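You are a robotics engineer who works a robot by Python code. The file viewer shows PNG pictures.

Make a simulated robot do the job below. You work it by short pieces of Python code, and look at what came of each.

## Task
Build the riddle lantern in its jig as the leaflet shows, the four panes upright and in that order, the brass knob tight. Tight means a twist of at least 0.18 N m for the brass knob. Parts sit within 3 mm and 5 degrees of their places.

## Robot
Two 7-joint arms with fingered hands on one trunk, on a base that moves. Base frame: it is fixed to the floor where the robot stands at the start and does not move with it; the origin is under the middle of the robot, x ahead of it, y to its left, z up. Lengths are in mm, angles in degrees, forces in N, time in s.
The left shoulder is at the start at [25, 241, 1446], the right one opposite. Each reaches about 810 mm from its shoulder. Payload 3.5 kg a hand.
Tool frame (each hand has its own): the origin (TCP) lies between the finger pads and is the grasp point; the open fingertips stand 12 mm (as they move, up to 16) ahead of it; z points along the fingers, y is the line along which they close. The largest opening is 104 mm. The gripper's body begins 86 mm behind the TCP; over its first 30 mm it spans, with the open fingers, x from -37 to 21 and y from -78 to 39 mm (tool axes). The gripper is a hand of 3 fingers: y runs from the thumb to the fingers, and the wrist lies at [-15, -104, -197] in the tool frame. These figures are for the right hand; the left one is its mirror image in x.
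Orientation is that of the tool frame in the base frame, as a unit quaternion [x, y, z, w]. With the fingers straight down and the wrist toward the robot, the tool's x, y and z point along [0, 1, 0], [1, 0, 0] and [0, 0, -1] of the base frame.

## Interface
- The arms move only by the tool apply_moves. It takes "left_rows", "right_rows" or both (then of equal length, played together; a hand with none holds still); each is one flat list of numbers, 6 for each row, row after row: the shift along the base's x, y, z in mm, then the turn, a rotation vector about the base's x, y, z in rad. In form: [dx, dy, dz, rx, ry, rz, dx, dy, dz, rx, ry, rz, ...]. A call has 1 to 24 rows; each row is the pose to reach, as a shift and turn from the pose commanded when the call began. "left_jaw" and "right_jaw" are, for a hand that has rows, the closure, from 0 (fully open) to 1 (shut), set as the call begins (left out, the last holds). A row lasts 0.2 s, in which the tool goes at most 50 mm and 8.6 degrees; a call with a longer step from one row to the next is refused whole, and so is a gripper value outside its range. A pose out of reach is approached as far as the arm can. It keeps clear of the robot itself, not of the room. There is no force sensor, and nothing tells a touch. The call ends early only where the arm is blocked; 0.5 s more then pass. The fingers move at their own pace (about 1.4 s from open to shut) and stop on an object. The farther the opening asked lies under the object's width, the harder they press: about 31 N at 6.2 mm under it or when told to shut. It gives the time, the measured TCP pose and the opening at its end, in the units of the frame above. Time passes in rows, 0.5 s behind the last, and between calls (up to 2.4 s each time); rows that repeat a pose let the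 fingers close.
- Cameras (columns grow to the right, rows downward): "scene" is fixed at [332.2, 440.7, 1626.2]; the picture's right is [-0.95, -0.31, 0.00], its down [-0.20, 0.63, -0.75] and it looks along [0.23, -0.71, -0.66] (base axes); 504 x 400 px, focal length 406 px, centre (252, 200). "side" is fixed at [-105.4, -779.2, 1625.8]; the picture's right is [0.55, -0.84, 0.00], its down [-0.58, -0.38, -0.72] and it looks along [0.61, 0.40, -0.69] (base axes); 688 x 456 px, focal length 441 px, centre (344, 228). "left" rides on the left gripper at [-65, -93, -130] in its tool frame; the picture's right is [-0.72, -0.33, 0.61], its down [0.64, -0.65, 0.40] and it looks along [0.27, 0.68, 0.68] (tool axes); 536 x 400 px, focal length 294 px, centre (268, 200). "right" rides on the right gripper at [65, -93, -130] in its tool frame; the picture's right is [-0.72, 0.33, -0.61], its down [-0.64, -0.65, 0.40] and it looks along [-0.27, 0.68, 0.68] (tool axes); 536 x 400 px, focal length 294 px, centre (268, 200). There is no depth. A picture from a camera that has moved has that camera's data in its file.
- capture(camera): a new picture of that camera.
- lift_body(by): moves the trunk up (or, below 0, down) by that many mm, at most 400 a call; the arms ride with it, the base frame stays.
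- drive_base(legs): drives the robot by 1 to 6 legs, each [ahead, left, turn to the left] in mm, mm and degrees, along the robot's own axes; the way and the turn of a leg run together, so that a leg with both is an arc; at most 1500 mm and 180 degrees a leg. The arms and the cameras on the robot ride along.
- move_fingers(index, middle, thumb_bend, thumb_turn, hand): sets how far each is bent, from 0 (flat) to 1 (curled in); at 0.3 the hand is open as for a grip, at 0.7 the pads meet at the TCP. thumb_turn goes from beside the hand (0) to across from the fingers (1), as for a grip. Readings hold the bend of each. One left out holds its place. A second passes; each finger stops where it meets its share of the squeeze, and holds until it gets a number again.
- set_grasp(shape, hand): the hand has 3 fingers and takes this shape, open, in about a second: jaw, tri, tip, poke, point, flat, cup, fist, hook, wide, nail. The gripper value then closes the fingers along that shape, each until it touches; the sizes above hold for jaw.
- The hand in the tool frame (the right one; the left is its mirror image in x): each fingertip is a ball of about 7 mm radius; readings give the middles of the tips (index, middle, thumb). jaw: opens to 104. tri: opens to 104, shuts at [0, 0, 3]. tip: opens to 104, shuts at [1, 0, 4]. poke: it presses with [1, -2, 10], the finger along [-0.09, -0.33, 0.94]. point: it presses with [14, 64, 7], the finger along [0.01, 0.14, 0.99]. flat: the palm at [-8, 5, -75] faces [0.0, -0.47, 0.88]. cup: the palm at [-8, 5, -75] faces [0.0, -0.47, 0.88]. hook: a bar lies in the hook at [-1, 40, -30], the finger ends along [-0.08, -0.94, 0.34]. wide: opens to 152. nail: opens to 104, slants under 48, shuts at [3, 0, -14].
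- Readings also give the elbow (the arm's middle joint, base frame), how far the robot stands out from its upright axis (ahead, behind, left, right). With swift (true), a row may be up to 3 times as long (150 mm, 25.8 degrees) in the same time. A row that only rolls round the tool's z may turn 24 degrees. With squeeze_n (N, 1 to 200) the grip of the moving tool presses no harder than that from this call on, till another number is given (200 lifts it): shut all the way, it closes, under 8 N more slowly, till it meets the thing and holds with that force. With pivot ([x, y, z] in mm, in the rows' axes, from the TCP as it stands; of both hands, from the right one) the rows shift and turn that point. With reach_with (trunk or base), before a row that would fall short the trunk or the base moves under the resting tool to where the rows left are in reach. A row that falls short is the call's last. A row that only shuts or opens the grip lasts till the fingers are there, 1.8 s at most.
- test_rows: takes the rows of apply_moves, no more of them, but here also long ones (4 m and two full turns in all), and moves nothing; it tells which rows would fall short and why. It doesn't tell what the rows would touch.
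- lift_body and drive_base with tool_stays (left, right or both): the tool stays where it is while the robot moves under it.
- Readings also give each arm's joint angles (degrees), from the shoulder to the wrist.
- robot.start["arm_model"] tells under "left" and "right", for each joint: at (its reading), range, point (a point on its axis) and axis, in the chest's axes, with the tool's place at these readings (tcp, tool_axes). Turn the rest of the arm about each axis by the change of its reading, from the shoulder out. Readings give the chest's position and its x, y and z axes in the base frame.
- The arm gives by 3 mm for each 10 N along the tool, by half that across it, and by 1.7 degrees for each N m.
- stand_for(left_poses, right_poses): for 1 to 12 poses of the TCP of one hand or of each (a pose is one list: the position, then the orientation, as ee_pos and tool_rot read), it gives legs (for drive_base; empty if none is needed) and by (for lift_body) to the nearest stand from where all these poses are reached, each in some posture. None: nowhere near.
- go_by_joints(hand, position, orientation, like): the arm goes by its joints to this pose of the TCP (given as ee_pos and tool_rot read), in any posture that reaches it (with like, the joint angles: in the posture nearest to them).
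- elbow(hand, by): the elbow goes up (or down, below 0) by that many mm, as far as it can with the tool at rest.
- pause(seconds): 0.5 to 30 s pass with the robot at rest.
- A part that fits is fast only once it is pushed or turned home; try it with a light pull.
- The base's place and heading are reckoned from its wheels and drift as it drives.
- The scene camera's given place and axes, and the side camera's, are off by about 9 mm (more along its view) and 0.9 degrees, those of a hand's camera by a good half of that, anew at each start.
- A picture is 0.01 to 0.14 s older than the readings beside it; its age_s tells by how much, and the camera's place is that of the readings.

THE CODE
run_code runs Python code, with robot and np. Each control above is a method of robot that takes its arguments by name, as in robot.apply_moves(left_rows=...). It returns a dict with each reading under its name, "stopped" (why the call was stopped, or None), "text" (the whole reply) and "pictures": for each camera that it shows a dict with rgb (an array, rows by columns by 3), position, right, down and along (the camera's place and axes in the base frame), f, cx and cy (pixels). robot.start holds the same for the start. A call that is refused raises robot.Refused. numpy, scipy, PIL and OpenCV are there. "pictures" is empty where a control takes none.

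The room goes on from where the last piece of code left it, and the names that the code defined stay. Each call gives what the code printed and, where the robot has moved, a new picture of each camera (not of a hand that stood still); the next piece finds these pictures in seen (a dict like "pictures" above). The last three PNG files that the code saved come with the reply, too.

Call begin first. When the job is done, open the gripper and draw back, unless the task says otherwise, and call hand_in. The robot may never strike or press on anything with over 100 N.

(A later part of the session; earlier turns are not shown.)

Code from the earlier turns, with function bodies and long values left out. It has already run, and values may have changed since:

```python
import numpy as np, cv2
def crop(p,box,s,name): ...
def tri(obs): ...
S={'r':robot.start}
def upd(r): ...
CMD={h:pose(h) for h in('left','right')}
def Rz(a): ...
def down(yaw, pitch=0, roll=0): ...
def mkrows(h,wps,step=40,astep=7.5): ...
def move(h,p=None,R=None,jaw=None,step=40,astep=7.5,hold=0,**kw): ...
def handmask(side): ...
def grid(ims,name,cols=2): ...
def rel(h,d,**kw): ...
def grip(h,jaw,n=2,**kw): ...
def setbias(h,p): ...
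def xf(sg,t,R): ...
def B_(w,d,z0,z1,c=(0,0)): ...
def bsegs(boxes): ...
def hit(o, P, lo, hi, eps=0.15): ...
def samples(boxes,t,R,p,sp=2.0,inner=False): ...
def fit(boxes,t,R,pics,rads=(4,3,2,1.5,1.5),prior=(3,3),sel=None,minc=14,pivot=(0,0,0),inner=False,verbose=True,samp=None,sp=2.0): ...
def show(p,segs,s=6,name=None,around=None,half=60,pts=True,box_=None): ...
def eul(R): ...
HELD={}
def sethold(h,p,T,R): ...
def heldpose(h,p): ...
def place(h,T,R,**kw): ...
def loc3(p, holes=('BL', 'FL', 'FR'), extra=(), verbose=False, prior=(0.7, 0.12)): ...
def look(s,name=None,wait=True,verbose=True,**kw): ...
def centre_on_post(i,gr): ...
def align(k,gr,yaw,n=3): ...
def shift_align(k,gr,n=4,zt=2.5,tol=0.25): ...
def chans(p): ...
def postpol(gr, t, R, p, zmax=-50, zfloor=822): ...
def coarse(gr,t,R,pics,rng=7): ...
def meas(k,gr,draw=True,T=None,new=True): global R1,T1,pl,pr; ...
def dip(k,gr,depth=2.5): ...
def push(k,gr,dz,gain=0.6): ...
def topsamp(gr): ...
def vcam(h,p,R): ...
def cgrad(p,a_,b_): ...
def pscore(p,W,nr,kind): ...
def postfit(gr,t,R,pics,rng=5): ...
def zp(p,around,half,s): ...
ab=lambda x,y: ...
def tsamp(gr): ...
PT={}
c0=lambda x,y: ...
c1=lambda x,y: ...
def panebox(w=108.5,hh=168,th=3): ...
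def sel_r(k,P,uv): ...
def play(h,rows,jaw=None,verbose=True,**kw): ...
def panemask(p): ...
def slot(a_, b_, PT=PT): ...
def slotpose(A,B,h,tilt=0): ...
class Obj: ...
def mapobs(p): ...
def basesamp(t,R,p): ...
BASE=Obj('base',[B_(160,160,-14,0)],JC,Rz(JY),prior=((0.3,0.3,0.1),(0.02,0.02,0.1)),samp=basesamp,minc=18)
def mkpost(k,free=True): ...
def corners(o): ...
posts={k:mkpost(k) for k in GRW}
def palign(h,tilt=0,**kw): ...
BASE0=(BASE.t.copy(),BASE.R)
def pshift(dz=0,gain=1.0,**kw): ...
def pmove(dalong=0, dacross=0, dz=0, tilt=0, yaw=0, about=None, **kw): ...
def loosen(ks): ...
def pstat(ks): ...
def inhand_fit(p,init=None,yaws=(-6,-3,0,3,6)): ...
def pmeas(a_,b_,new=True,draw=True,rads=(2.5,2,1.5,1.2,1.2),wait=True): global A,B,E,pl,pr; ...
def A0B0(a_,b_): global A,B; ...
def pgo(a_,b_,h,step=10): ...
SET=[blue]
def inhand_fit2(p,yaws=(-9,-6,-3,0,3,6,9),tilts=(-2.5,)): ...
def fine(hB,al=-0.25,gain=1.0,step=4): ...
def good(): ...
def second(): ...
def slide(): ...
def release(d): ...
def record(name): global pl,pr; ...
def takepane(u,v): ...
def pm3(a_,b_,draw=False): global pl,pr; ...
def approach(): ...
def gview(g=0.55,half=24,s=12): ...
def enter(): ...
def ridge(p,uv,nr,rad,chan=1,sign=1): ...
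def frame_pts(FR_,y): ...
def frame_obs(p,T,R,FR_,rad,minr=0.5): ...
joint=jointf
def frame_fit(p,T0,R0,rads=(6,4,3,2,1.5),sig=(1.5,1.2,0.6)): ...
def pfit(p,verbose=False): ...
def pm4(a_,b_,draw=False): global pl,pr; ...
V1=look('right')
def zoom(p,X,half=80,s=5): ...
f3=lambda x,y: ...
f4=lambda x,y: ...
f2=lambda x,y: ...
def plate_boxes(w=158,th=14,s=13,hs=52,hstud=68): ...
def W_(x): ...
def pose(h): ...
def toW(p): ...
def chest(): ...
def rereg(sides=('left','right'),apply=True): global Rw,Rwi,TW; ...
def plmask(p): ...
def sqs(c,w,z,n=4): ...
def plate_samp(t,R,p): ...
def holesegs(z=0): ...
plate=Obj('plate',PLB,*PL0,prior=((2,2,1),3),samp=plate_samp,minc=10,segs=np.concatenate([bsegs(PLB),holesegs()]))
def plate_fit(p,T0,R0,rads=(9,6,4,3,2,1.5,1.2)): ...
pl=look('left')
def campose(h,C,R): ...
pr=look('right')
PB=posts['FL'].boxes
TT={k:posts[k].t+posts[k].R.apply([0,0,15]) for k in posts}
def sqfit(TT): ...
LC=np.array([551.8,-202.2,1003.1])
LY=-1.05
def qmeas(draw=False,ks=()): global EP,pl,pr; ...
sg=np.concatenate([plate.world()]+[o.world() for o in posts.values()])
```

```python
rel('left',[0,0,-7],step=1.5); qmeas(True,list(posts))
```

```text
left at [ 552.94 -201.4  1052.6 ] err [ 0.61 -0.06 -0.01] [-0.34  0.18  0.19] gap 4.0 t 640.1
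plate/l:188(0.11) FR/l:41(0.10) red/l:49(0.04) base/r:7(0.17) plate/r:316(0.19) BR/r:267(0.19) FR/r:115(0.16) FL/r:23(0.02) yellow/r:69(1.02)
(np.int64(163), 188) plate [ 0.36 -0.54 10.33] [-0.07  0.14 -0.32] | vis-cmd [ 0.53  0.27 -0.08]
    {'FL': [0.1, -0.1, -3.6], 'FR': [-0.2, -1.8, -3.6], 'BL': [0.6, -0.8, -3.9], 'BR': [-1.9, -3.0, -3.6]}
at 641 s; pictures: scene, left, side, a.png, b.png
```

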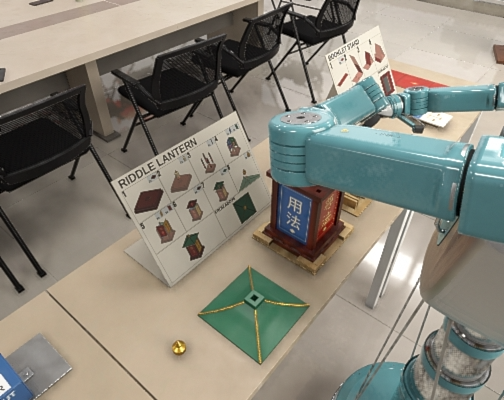

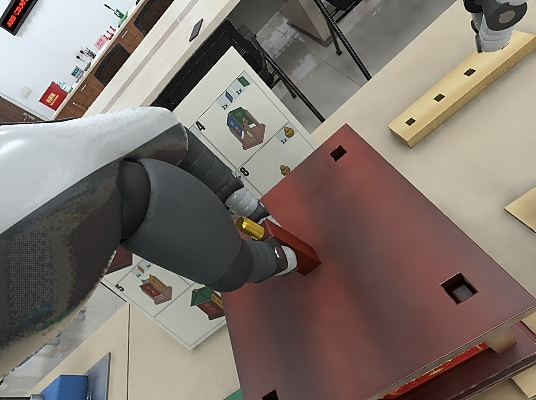

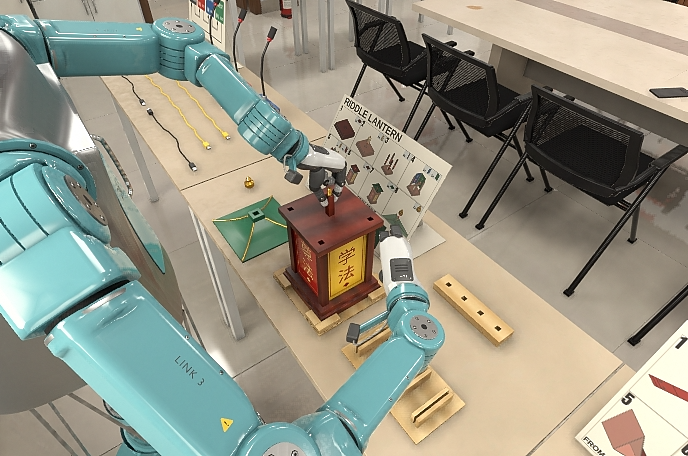

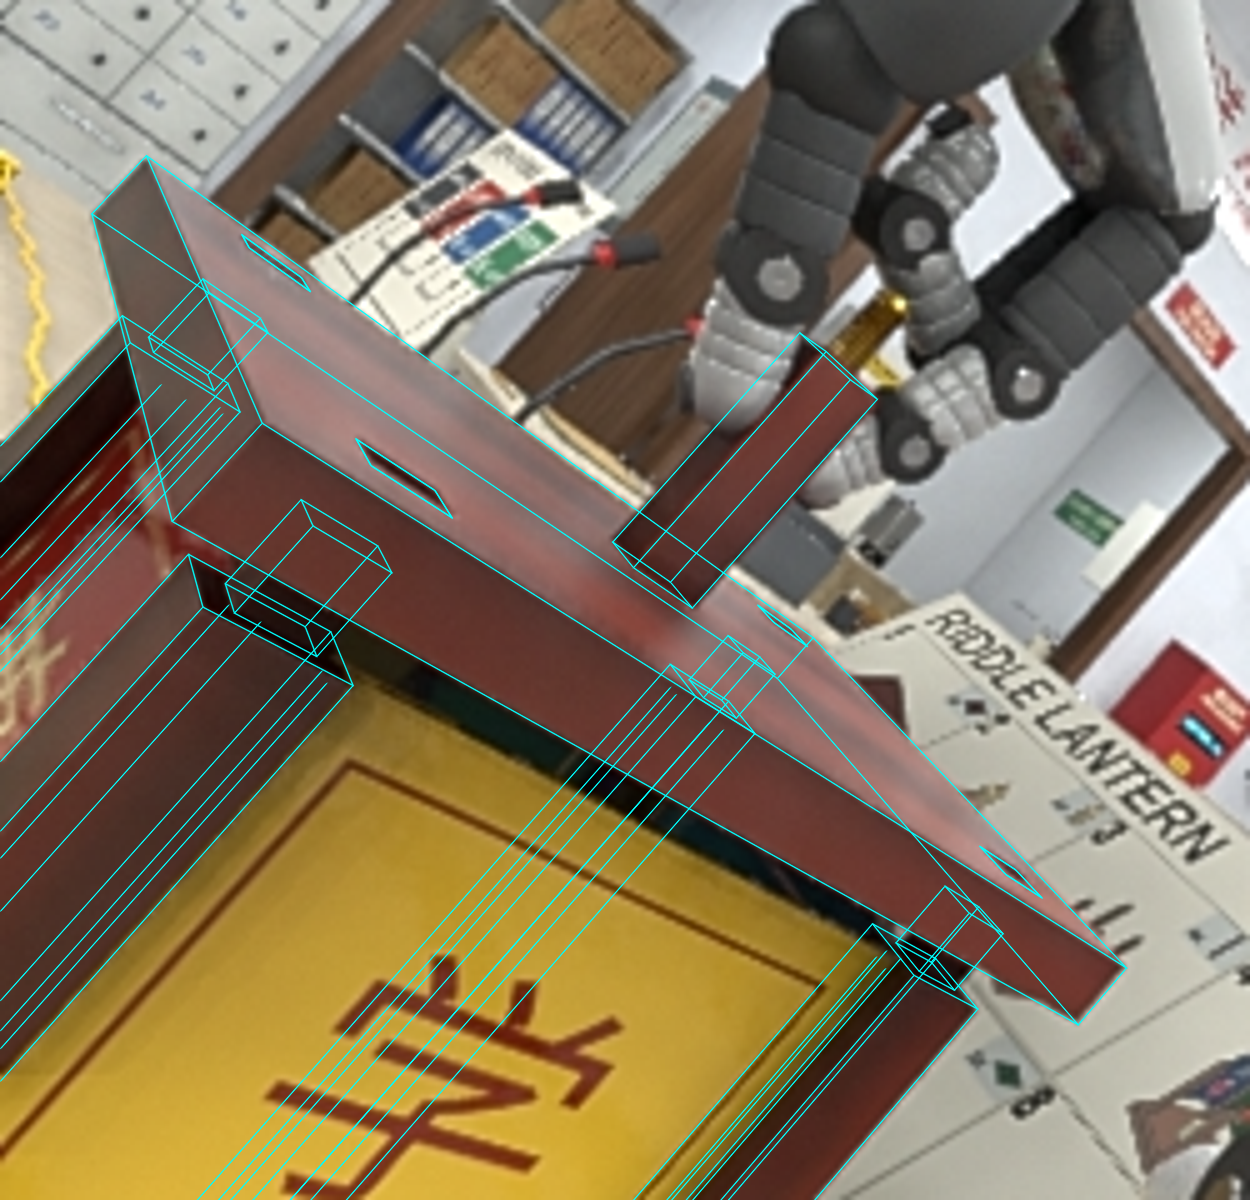

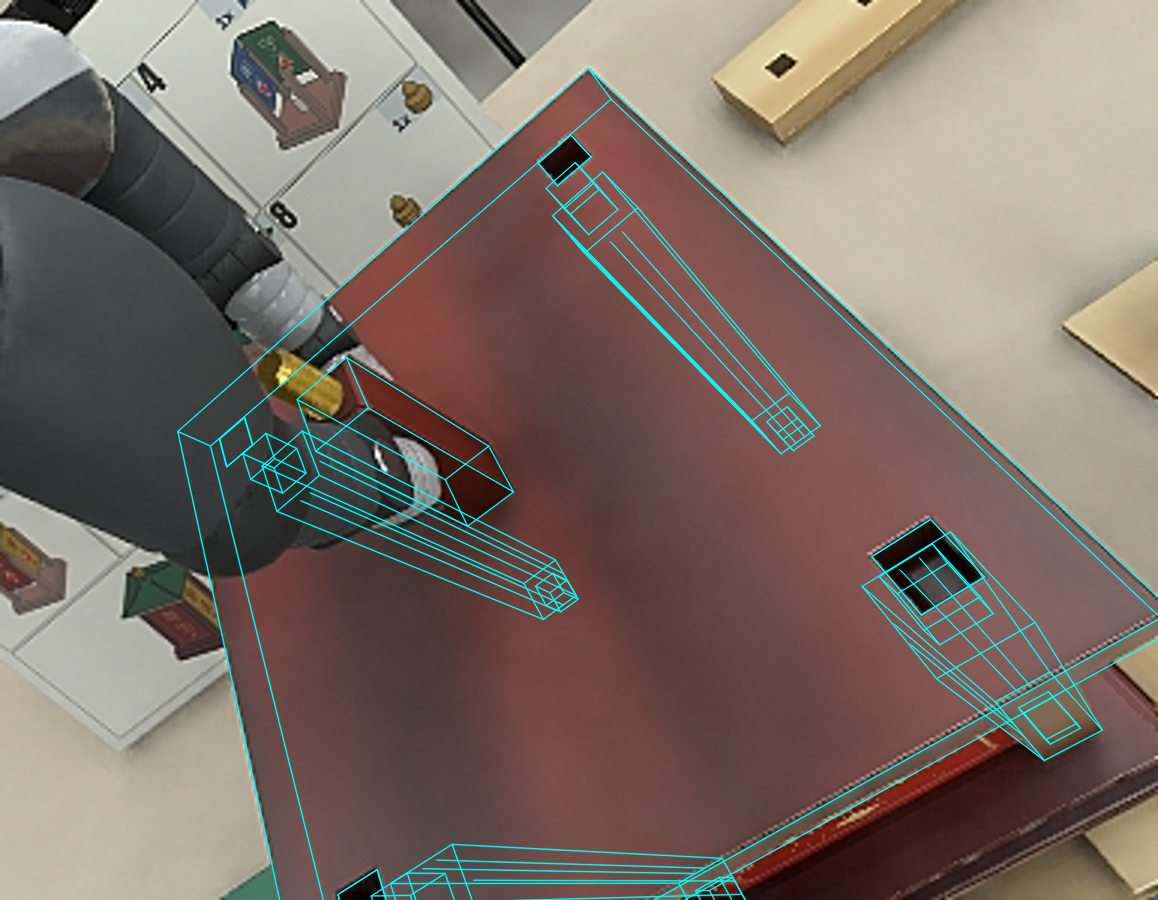

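```python
rel('left',[0,0,-8],step=1.5); qmeas()
print(S['r']['left_fingertips'],HELD['left'][0])
if plate.t[2]-LC[2]<3.2:
    rel('left',[0,0,-(plate.t[2]-LC[2])-1.2],step=1); qmeas(True); print(HELD['left'][0])
```

```text
left at [ 553.22 -199.81 1042.8 ] err [ 0.89  1.53 -1.81] [-0.34  0.18  0.19] gap 4.0 t 642.2
(np.int64(164), 191) plate [ 0.52 -0.03  1.1 ] [ 0.    0.06 -0.47] | vis-cmd [ 0.58  0.71 -1.29]
    {'FL': [0.4, 0.6, -12.8], 'FR': [0.5, 0.3, -13.0], 'BL': [0.9, -0.5, -12.9], 'BR': [0.2, -0.8, -12.9]}
[[-1.9, 9.7, 4.3], [8.3, -2.6, -59.3], [0.5, -11.4, 2.8]] [-1.04 -1.83 39.09]
left at [ 553.46 -201.64 1043.  ] err [ 1.13 -0.3   0.7 ] [-0.32  0.02  0.19] gap 4.0 t 643.7
plate/l:189(0.09) FR/l:48(0.08) red/l:48(0.06) base/r:7(0.77) plate/r:280(0.17) BR/r:217(0.26) FR/r:54(0.21) FL/r:14(0.12) yellow/r:19(0.06)
(np.int64(158), 188) plate [ 0.78 -0.28  0.86] [ 0.1  -0.07 -0.29] | vis-cmd [0.89 0.4  0.6 ]
    {'FL': [0.4, 0.2, -13.1], 'FR': [0.5, -0.0, -13.5], 'BL': [1.0, -0.5, -12.9], 'BR': [0.6, -0.7, -13.1]}
[-0.96 -1.88 38.93]
at 644 s; pictures: scene, left, side, a.png, b.png
```

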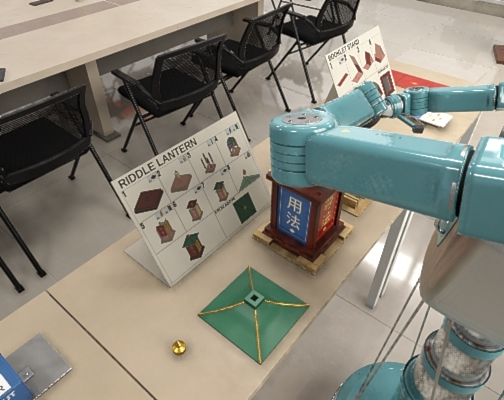

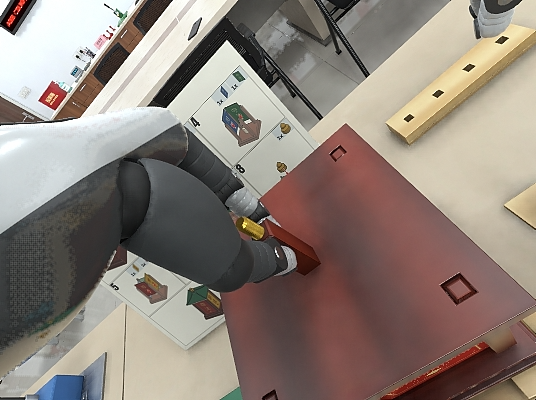

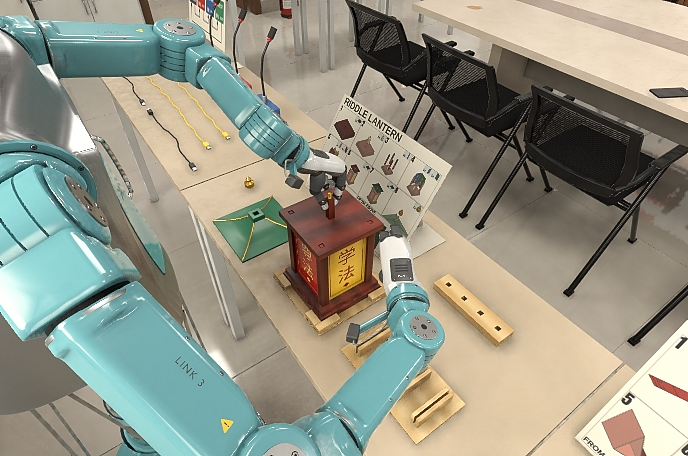

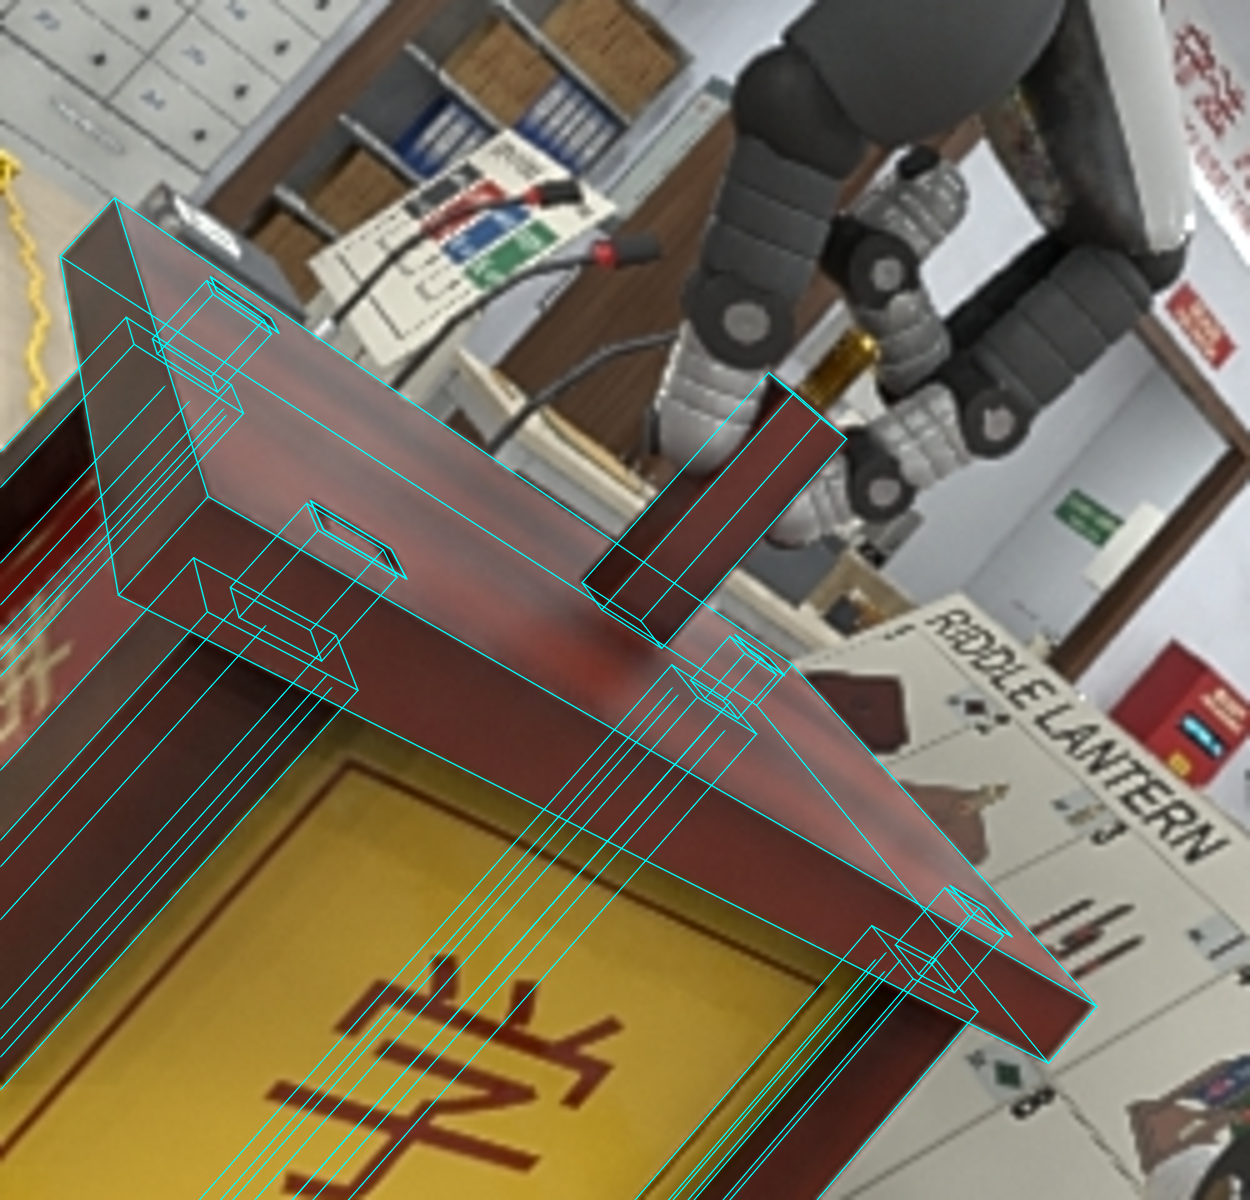

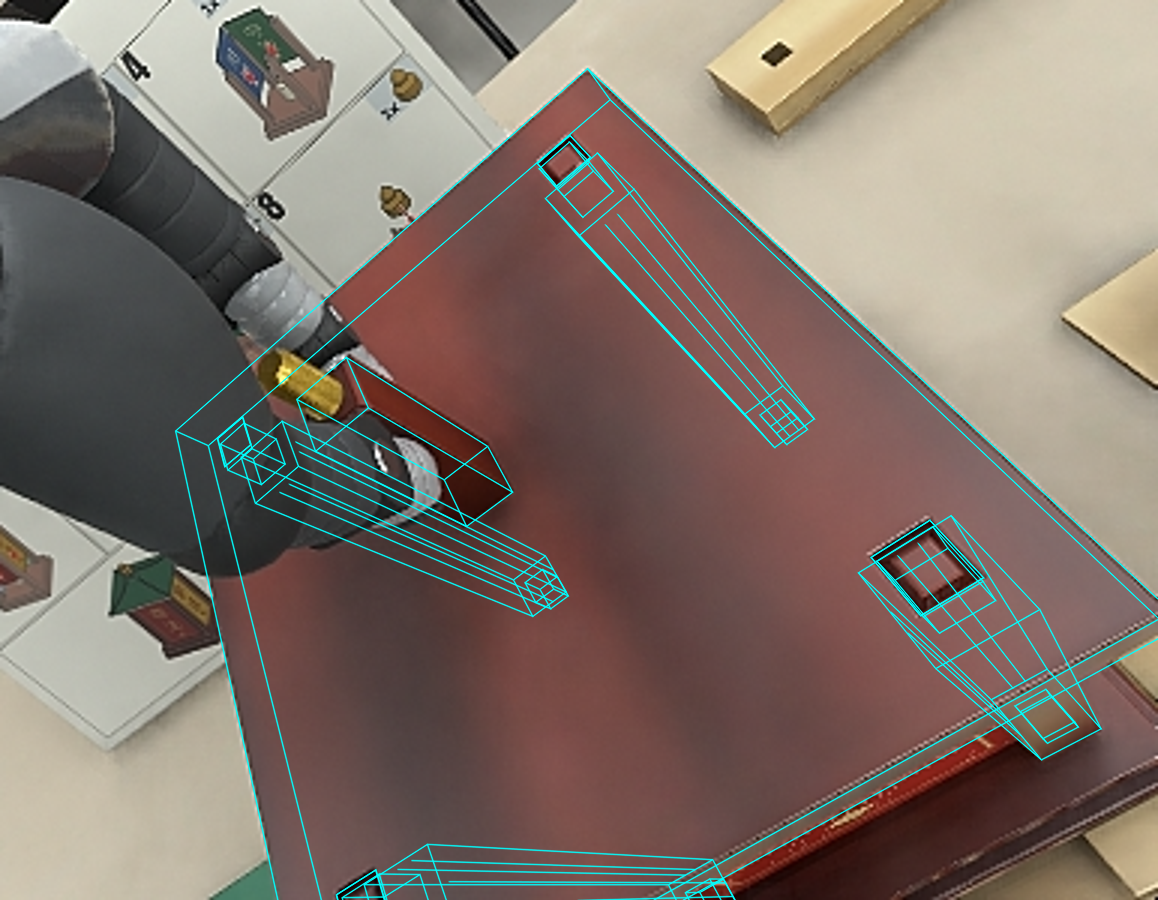

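```python
rel('left',[-0.5,0,-2],step=1); qmeas(); print(HELD['left'][0])
```

```text
left at [ 551.66 -201.98 1042.8 ] err [-0.17 -0.64  2.5 ] [-0.54 -0.1   0.03] gap 4.0 t 645.1
(np.int64(162), 191) plate [-0.28 -0.73  0.65] [ 0.17 -0.04 -0.28] | vis-cmd [-0.15 -0.1   2.23]
    {'FL': [-0.1, -0.3, -13.2], 'FR': [0.1, -0.5, -13.7], 'BL': [-0.1, -0.9, -13.1], 'BR': [-0.3, -1.3, -13.4]}
[-0.9  -1.47 38.77]
at 646 s; pictures: scene, side
```

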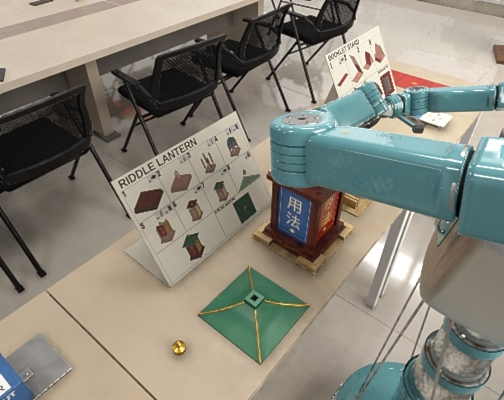

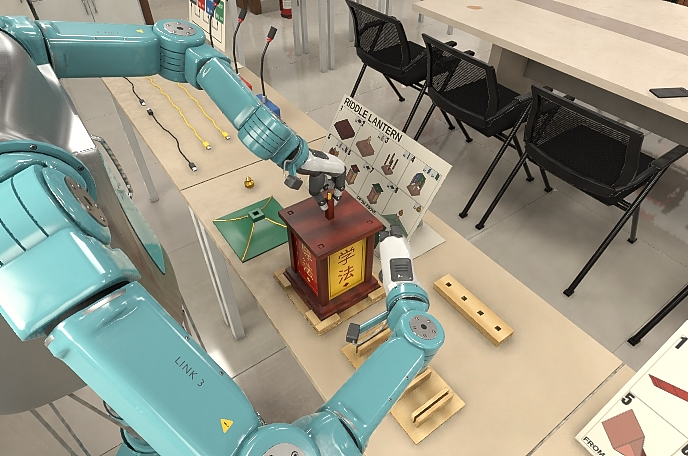

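```python
rel('left',[0.2,0.4,1.8],step=1)
grip('left',0.78,n=2); grip('left',0.6,n=2)
rel('left',[0,0,55],step=15)
pl=look('left'); pr=look('right',wait=False); pl['mask']=handmask('left'); pr['mask']=handmask('right'); loosen([])
for k in posts: posts[k].t,posts[k].R=PT[k]
joint([BASE,plate]+list(posts.values())+SET,[pl,pr]); print(plate.t,eul(plate.R))
PLT=(plate.t.copy(),plate.R)
crop(pr,(60,40,260,220),6,'b.png')
play('left',mkrows('left',[([540,-40,1100],down(0,0)),([500,170,1000],down(0,0))],step=35))
W1=look('left')
move('left',[500,190,960],down(-35,10),step=35); W2=look('left')
grid([zoom(p,[507,85,815],110,3) for p in(W1,W2)],'a.png',2)
```

```text
left at [ 552.34 -202.37 1043.3 ] err [ 0.31 -1.43  1.2 ] [-0.41  0.09  0.03] gap 4.1 t 646.4
left at [ 552.5  -202.52 1042.9 ] err [ 0.47 -1.58  0.8 ] [-0.41  0.09  0.03] gap 23.9 t 648.2
tips [[0.5, 19.3, 3.6], [8.5, -3.4, -48.7], [-0.4, -19.1, 3.5]] [0.6, 0.94, 0.62, 1.0]
left at [ 552.5  -202.52 1042.9 ] err [ 0.47 -1.58  0.8 ] [-0.41  0.09  0.03] gap 40.5 t 649.1
tips [[-0.2, 27.1, 4.3], [8.2, -3.4, -47.5], [0.8, -28.7, 3.7]] [0.54, 0.93, 0.55, 1.0]
left at [ 551.9  -201.46 1097.4 ] err [-0.13 -0.53  0.3 ] [-0.21  0.37  0.03] gap 40.5 t 650.4
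loc3 left pts 155 edge 0 / 0 dx [-0.73  0.78 -0.66  0.04 -0.04  0.13] sd [0.26 0.17 0.22] | vis-cmd [-0.67  0.34 -0.56] [-0.16  0.2   0.09]
loc3 right pts 68 edge 12 / 19 dx [ 0.44 -0.1   0.3  -0.05 -0.06  0.05] sd [0.23 0.27 0.35] | vis-cmd [-0.43  0.61  1.06] [-0.04 -0.18 -0.09]
plate/l:203(0.09) FR/l:29(0.04) base/r:7(0.06) plate/r:272(0.19) BR/r:221(0.17) FR/r:52(0.17) FL/r:10(0.06) yellow/r:19(0.08)
[ 551.84 -202.44 1003.83] [ 0.17 -0.05 -1.17]
left at [ 498.69  169.52 1001.9 ] err [-1.31 -0.48  1.9 ] [-0.19  0.13 -0.03] gap 40.5 t 653.8
loc3 left pts 222 edge 0 / 0 dx [ 0.46  0.82  0.81 -0.05 -0.07  0.01] sd [0.11 0.1  0.09] | vis-cmd [-0.57  1.02  2.6 ] [-0.09  0.04 -0.07]
left at [501.31 188.58 961.1 ] err [ 1.31 -1.42  1.1 ] [ 0.03  0.   -0.34] gap 40.5 t 655.7
loc3 left pts 157 edge 10 / 17 dx [ 0.23  1.21 -0.14 -0.04  0.02  0.  ] sd [0.24 0.22 0.2 ] | vis-cmd [ 1.24  0.67 -0.14] [-0.01  0.16 -0.1 ]
(342, 131, 562, 351)
(308, 98, 528, 318)
at 656 s; pictures: scene, left, side, b.png, a.png
```

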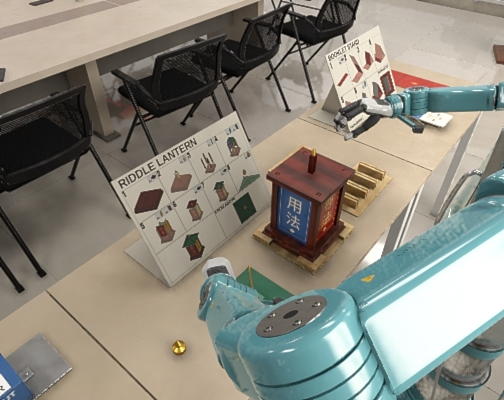

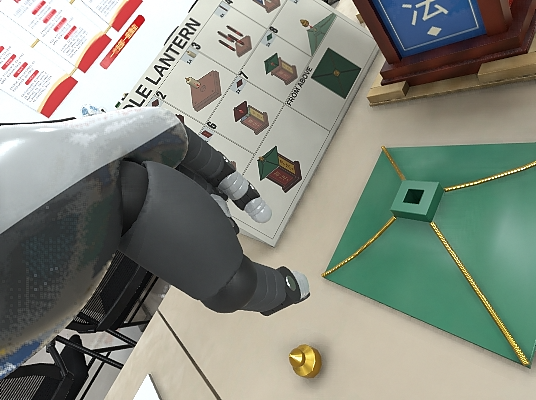

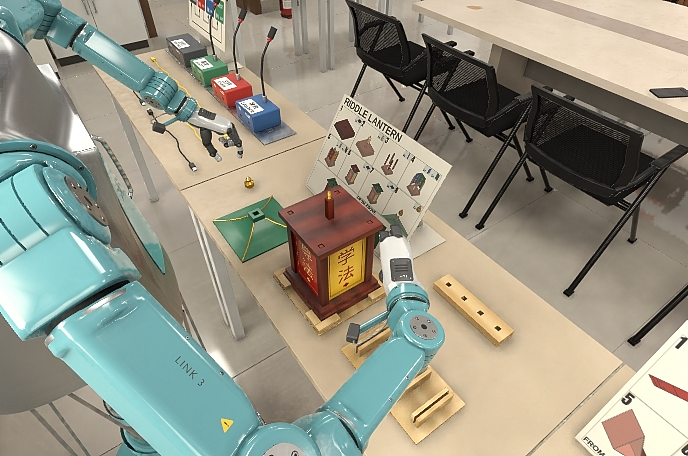

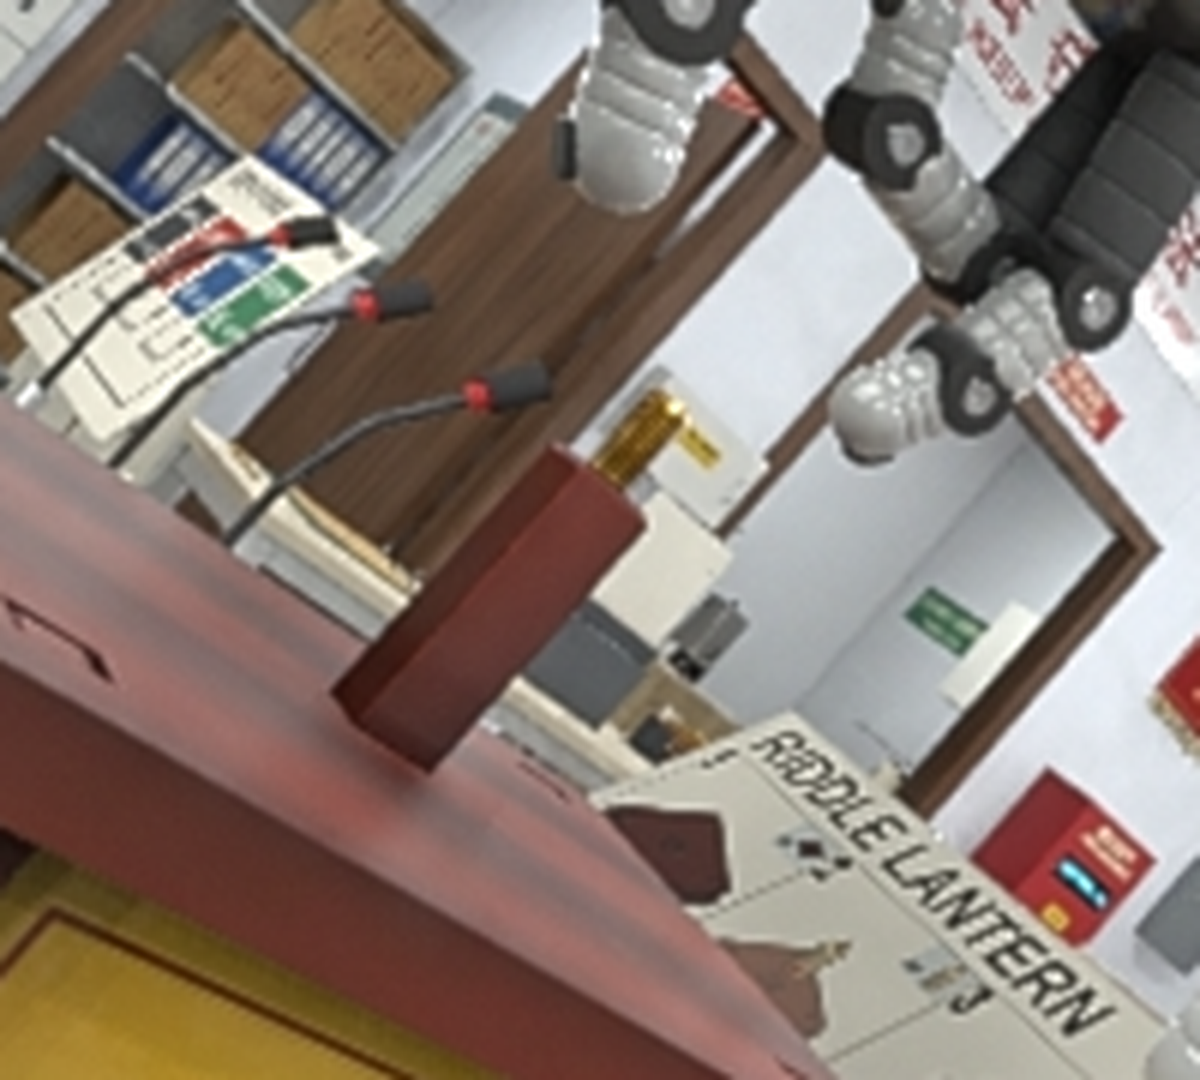

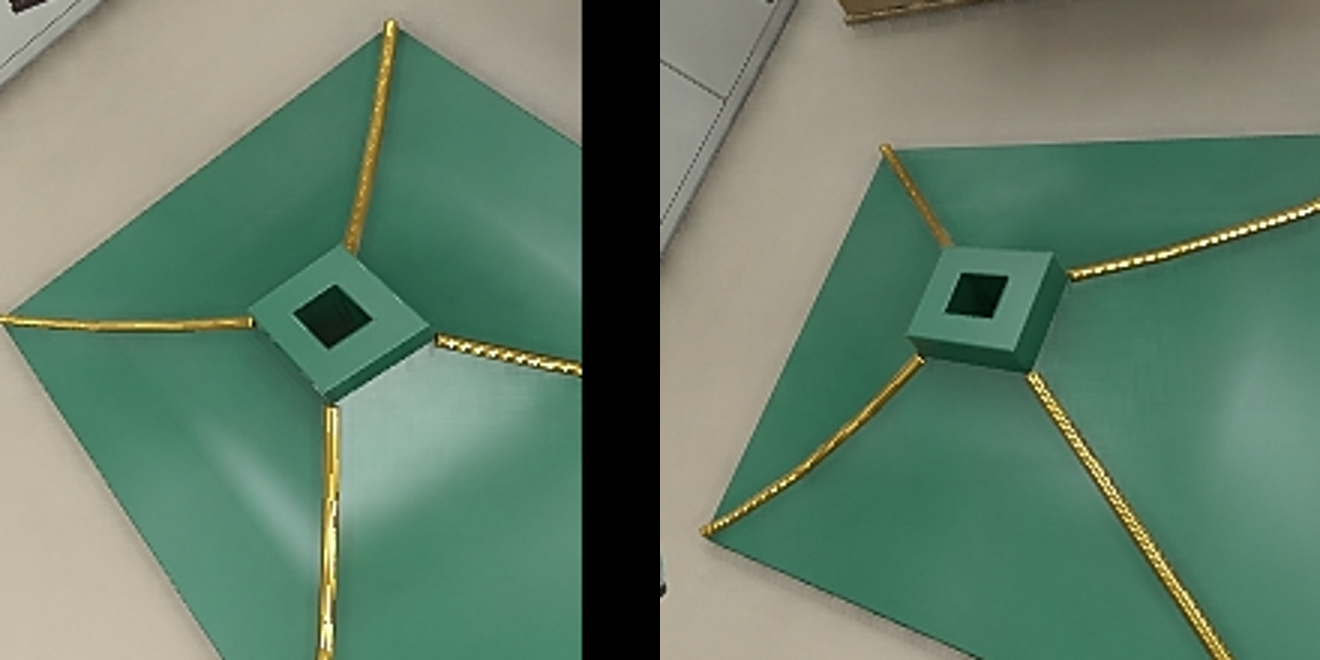

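```python
g1=lambda x,y:(W1,342+x/3,131+y/3); g2=lambda x,y:(W2,308+(x-660)/3,98+y/3)
for n,o in dict(tBR=[g1(343,245),g2(942,246)],tFR=[g1(432,324),g2(1058,253)],tFL=[g1(326,391),g2(1019,349)],tBL=[g1(249,308),g2(906,337)],
  hBR=[g1(333,283),g2(963,273)],hFR=[g1(373,318),g2(1009,276)],hFL=[g1(331,349),g2(991,318)],hBL=[g1(293,314),g2(945,313)],bFR=[g1(437,338),g2(1069,278)],bFL=[g1(331,403),g2(1029,373)],eBR=[g1(391,22),g2(885,149)],eBL=[g1(2,320),g2(704,535)]).items():
    X,r=tri(o); print(n,X,np.abs(r).max())
play('left',mkrows('left',[([540,290,900],down(-50,42))],step=30,astep=6))
W3=look('left'); print(W3['position'])
grid([zoom(W3,[507,85,815],70,5),zoom(W3,[575,267,795],35,10)],'a.png',2)
```

```text
tBR [520.57  66.53 834.85] 1.0
tFR [487.61  65.7  832.05] 0.4
tFL [487.79  99.12 833.35] 0.8
tBL [522.6   98.98 831.34] 0.4
hBR [511.95  75.98 834.18] 0.5
hFR [497.54  75.65 833.94] 0.1
hFL [497.4   90.28 834.04] 0.5
hBL [511.47  90.82 834.86] 0.1
bFR [488.24  65.82 818.3 ] 0.3
bFL [488.51 100.2  820.58] 0.1
eBR [598.82 -12.95 785.27] 0.0
eBL [599.85 175.83 786.8 ] 0.3
SHORT (array([ -5.76, -10.92,   7.7 ]), array([2.53, 2.72, 1.28])) ['left hand out of reach, approached as far as the arm can: row 6 (row 6: the arm is stretched; short by 14.0 mm and 4.0 degrees)', "left joints allow a turn about the tool's z of: [0.0, -100.0]", 'trunk travel left (down, up): [-451.0, 303.0]']
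Traceback (most recent call last):
  File "code167", line 5, in <module>
    play('left',mkrows('left',[([540,290,900],down(-50,42))],step=30,astep=6))
    ~~~~^^^^^^^^^^^^^^^^^^^^^^^^^^^^^^^^^^^^^^^^^^^^^^^^^^^^^^^^^^^^^^^^^^^^^^
  File "code77", line 10, in play
    print('SHORT',e,[l for l in r['text'].split('\n') if ':' not in l[:28] or 'short' in l]); sync(h); raise RuntimeError('fell short')
                                                                                                       ^^^^^^^^^^^^^^^^^^^^^^^^^^^^^^^^
RuntimeError: fell short
at 658 s; pictures: scene, left, side
```

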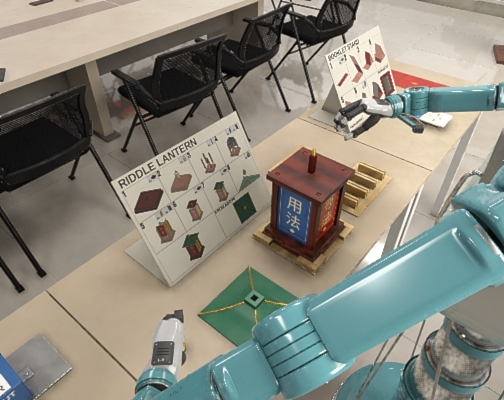

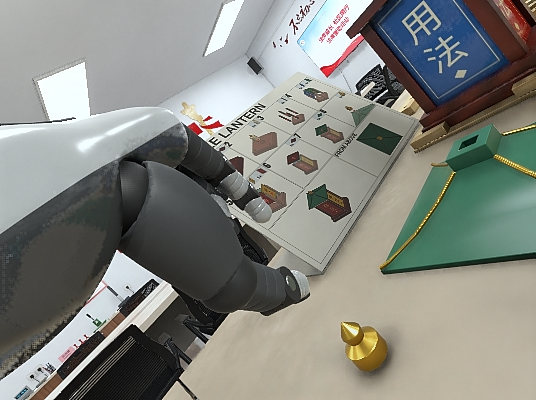

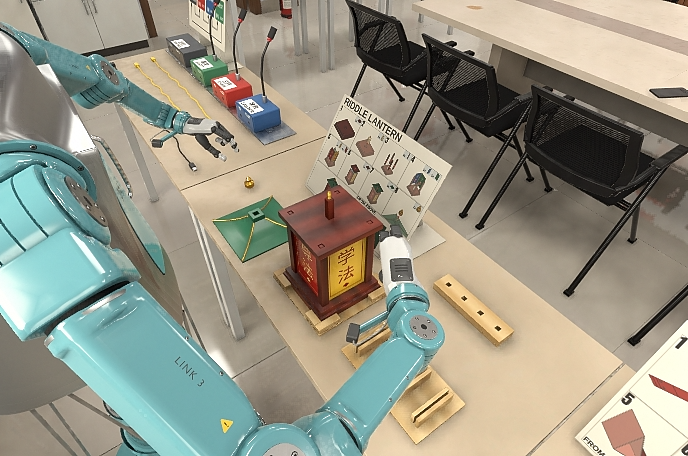

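```python
W3=look('left'); print(W3['position'])
RFB=[B_(33.5,33.5,-14,0)]; RH=14.2
def roof_samp(t,R,p):
    P,D=samples(RFB,t,R,p,sp=1.5,inner=True); k=P[:,2]>-11; P,D=P[k],D[k]
    o=R.inv().apply(p['position']-t)
    if o[2]>15:
        a,b=sqs((0,0),RH,0,n=7); P=np.r_[P,a]; D=np.r_[D,b]
    return P,D
for p in(W1,W2,W3): p['mask']=handmask('left')
for w,h in((33,14),(34,14),(34,14.5),(34,13.5),(34.5,14)):
    RFB[0]=B_(w,w,-14,0); RH=h
    T,R=fit(RFB,[504.7,83,833.8],Rz(0),[W1,W2,W3],rads=(3,2,1.5,1.2),prior=((2,2,2),(0.1,0.1,3)),samp=roof_samp,minc=8); print(w,h,T,eul(R))
RFB[0]=B_(34,34,-14,0); RH=14
T,R=fit(RFB,[504.7,83,833.8],Rz(0),[W1,W2,W3],rads=(3,2,1.5,1.2),prior=((2,2,2),(0.1,0.1,3)),samp=roof_samp,minc=8)
sg=xf(bsegs(RFB+[B_(RH,RH,-0.01,0),B_(190,190,-53.5,-50)]),T,R)
grid([show(W3,sg,4,box_=(360,105,536,281),pts=False),zoom(W3,[575,267,797],44,8)],'a.png',2)
grid([show(p,sg,3,around=T-[0,0,15],half=110,pts=False) for p in(W1,W2)],'b.png',2)
```

```text
loc3 left pts 69 edge 15 / 21 dx [ 0.67  0.1   0.14 -0.17  0.06 -0.02] sd [0.29 0.33 0.41] | vis-cmd [ 1.07  0.02 -0.27] [-0.08  0.01  0.1 ]
[385.98 357.34 945.71]
fit n [134, 137, 137] inl 0.78 med 0.26 dx [ 0.02  0.15 -0.18 -0.07 -0.09 -1.07] sd [0.07 0.07 0.08 0.09 0.09 0.22]
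33 14 [504.72  83.15 833.62] [-0.07 -0.09 -1.07]
fit n [134, 137, 137] inl 0.76 med 0.23 dx [ 0.04  0.44 -0.15 -0.02  0.05 -1.32] sd [0.06 0.07 0.07 0.09 0.09 0.2 ]
34 14 [504.74  83.44 833.65] [-0.02  0.05 -1.32]
fit n [134, 136, 137] inl 0.82 med 0.19 dx [ 0.08  0.39 -0.15 -0.01  0.05 -1.38] sd [0.06 0.07 0.07 0.09 0.09 0.2 ]
34 14.5 [504.78  83.39 833.65] [-0.01  0.05 -1.38]
fit n [134, 136, 137] inl 0.72 med 0.25 dx [ 0.03  0.46 -0.15 -0.03  0.05 -1.29] sd [0.07 0.07 0.07 0.09 0.09 0.21]
34 13.5 [504.73  83.46 833.65] [-0.03  0.05 -1.29]
fit n [138, 139, 141] inl 0.65 med 0.38 dx [ 0.36 -0.23 -0.42  0.03  0.05 -1.58] sd [0.07 0.08 0.07 0.09 0.09 0.23]
34.5 14 [505.06  82.77 833.38] [ 0.03  0.05 -1.58]
fit n [134, 137, 137] inl 0.76 med 0.23 dx [ 0.04  0.44 -0.15 -0.02  0.05 -1.32] sd [0.06 0.07 0.07 0.09 0.09 0.2 ]
(311, 300, 399, 388)
at 659 s; pictures: scene, side, a.png, b.png
```

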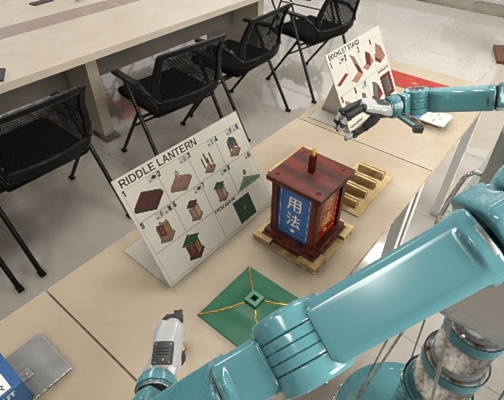

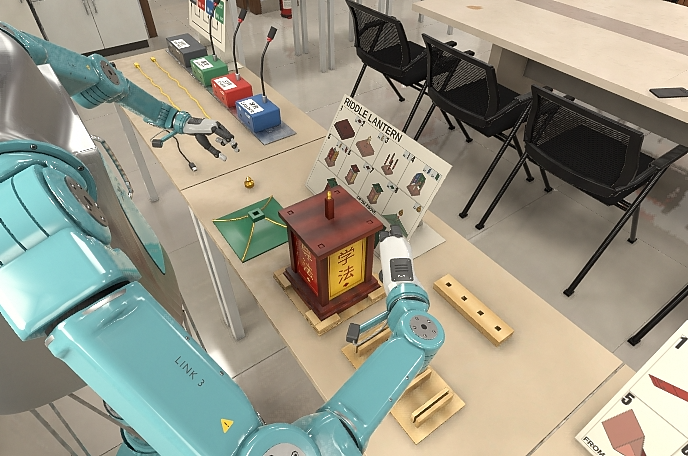

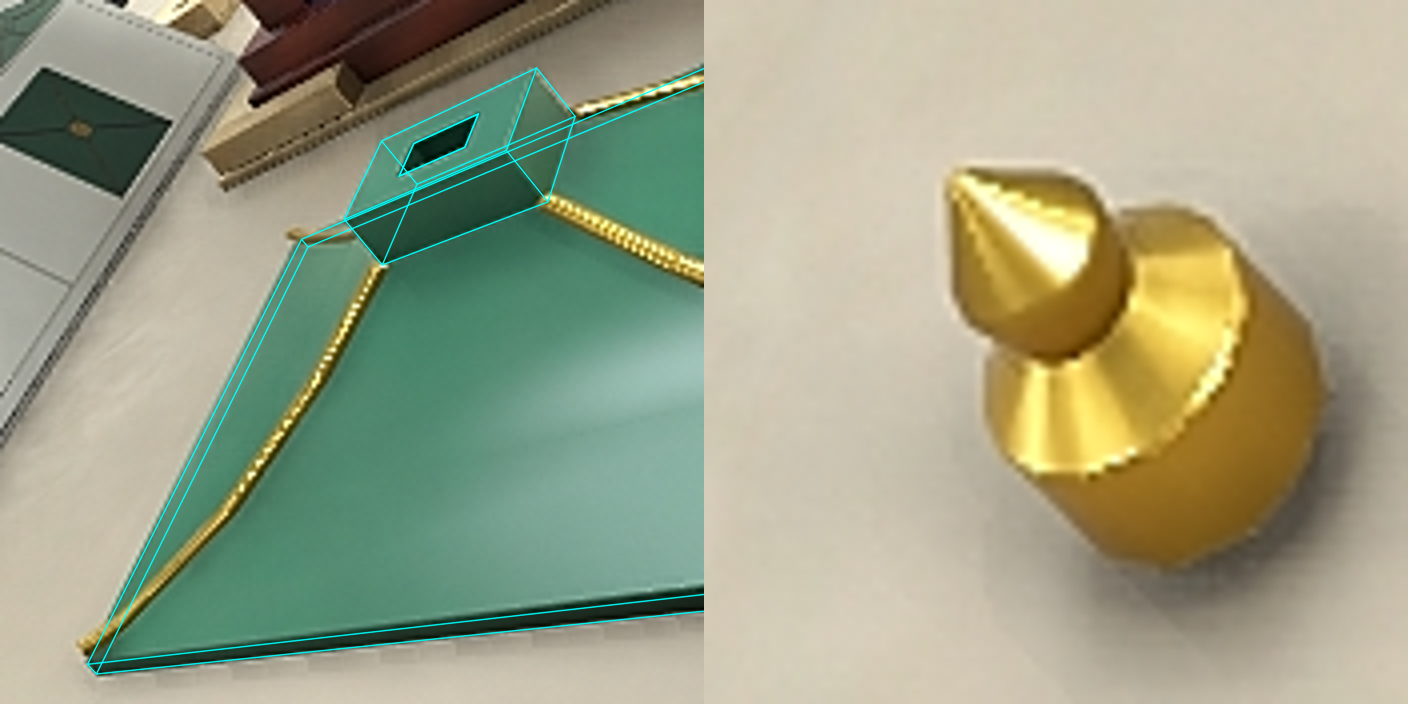

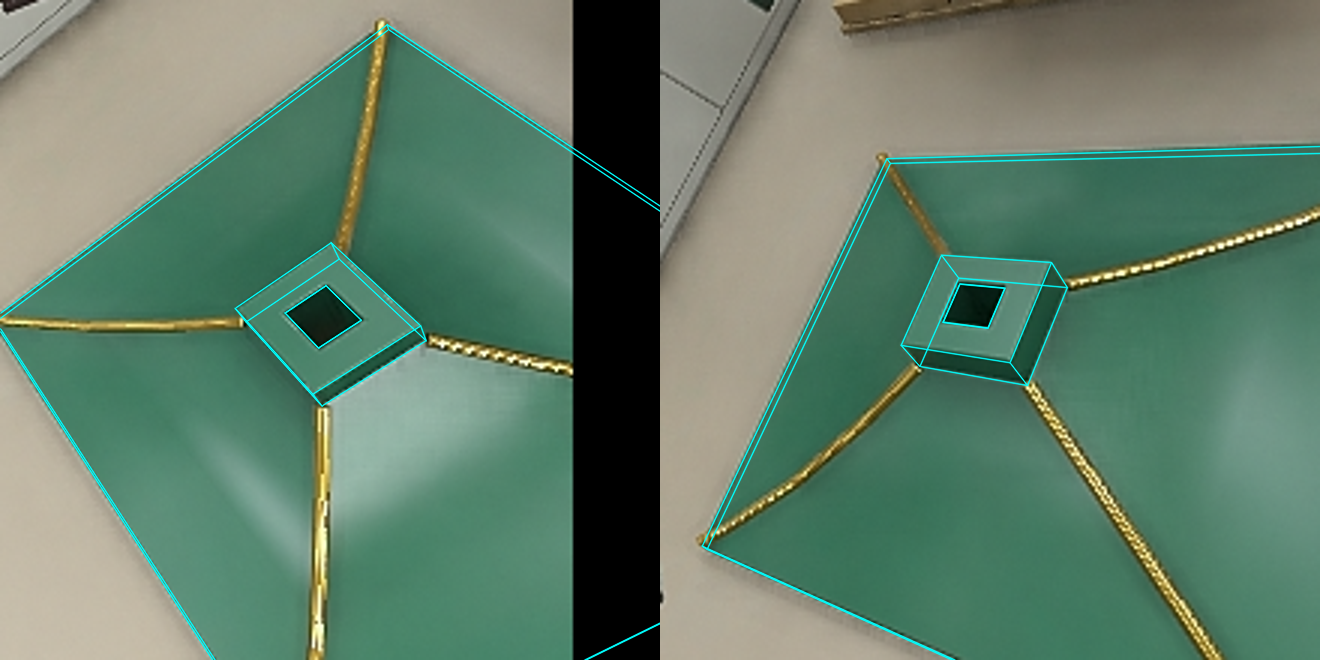

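```python
RFB=[B_(33.5,33.5,-14,0),B_(190,190,-53.5,-50)]; RH=14.5
def roof_samp(t,R,p):
    o=R.inv().apply(p['position']-t)
    P,D=samples(RFB[1:],t,R,p,sp=3.0); k=np.minimum(np.abs(P[:,0]),np.abs(P[:,1]))<88
    # far eaves hidden behind the slope or the boss
    k&=~hit(o,P,np.array([-19,-19,-50.]),np.array([19,19,2.]),0)
    if -50<o[2]<60: k&=((P[:,0]*np.sign(o[0])>94)|(P[:,1]*np.sign(o[1])>94))
    if o[2]<-53.5: k&=(P[:,2]<-53)
    P,D=P[k],D[k]
    if o[2]>-10:
        a,b=samples(RFB[:1],t,R,p,sp=1.5,inner=True); k=a[:,2]>-11; P=np.r_[P,a[k]]; D=np.r_[D,b[k]]
    if o[2]>15:
        a,b=sqs((0,0),RH,0,n=7); P=np.r_[P,a]; D=np.r_[D,b]
    return P,D
RF0=fit(RFB,[504.75,83.3,833.65],Rz(-1),[W1,W2,W3],rads=(3,2,1.5,1.2),prior=((2,2,2),(0.1,0.1,3)),samp=roof_samp,minc=8); print(RF0[0],eul(RF0[1]))
play('left',mkrows('left',[([520,200,960],down(-20,15)),([505,83,920],down(-1))],step=30,astep=7))
r=upd(robot.set_grasp(shape='jaw',hand='left'))
move('left',[505,83,875],down(-1),jaw=0.48,step=15)
pl=look('left'); setbias('left',pl); pl['mask']=handmask('left')
T,R=fit(RFB,*RF0,[pl],rads=(4,3,2,1.5,1.2),prior=((2,2,1),(0.1,0.1,1)),samp=roof_samp,minc=8); t,Q=pl['vt']; print(T,eul(R),Q.inv().apply(T-t),S['r']['left_fingertips'])
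show(pl,xf(bsegs(RFB+[B_(RH,RH,-0.01,0)]),T,R),3,'a.png',box_=(150,100,536,400),pts=False)
```

```text
fit n [299, 304, 244] inl 0.88 med 0.15 dx [-0.11 -0.01  0.19 -0.05 -0.39  0.17] sd [0.05 0.04 0.06 0.04 0.03 0.04]
[504.64  83.29 833.84] [-0.04 -0.39 -0.83]
left at [506.92  82.35 920.7 ] err [ 1.92 -0.65  0.7 ] [ 0.12 -0.23  0.21] gap 40.6 t 662.3
left at [506.14  83.34 874.2 ] err [ 1.14  0.34 -0.8 ] [ 0.12 -0.23  0.14] gap 57.8 t 664.6
loc3 left pts 114 edge 0 / 0 dx [0.23 0.82 0.27 0.07 0.03 0.08] sd [0.21 0.11 0.11] | vis-cmd [ 1.    1.26 -0.42] [ 0.09 -0.3   0.24]
fit n [250] inl 0.74 med 0.19 dx [-0.25 -0.12 -0.24  0.07 -0.1  -0.11] sd [0.09 0.07 0.16 0.07 0.05 0.09]
[504.4   83.17 833.6 ] [ 0.03 -0.49 -0.94] [-1.18 -1.8  40.98] [[-5.9, 31.0, 4.0], [11.4, 32.3, 3.6], [-0.2, -29.1, 3.0]]
at 665 s; pictures: scene, left, side, a.png
```

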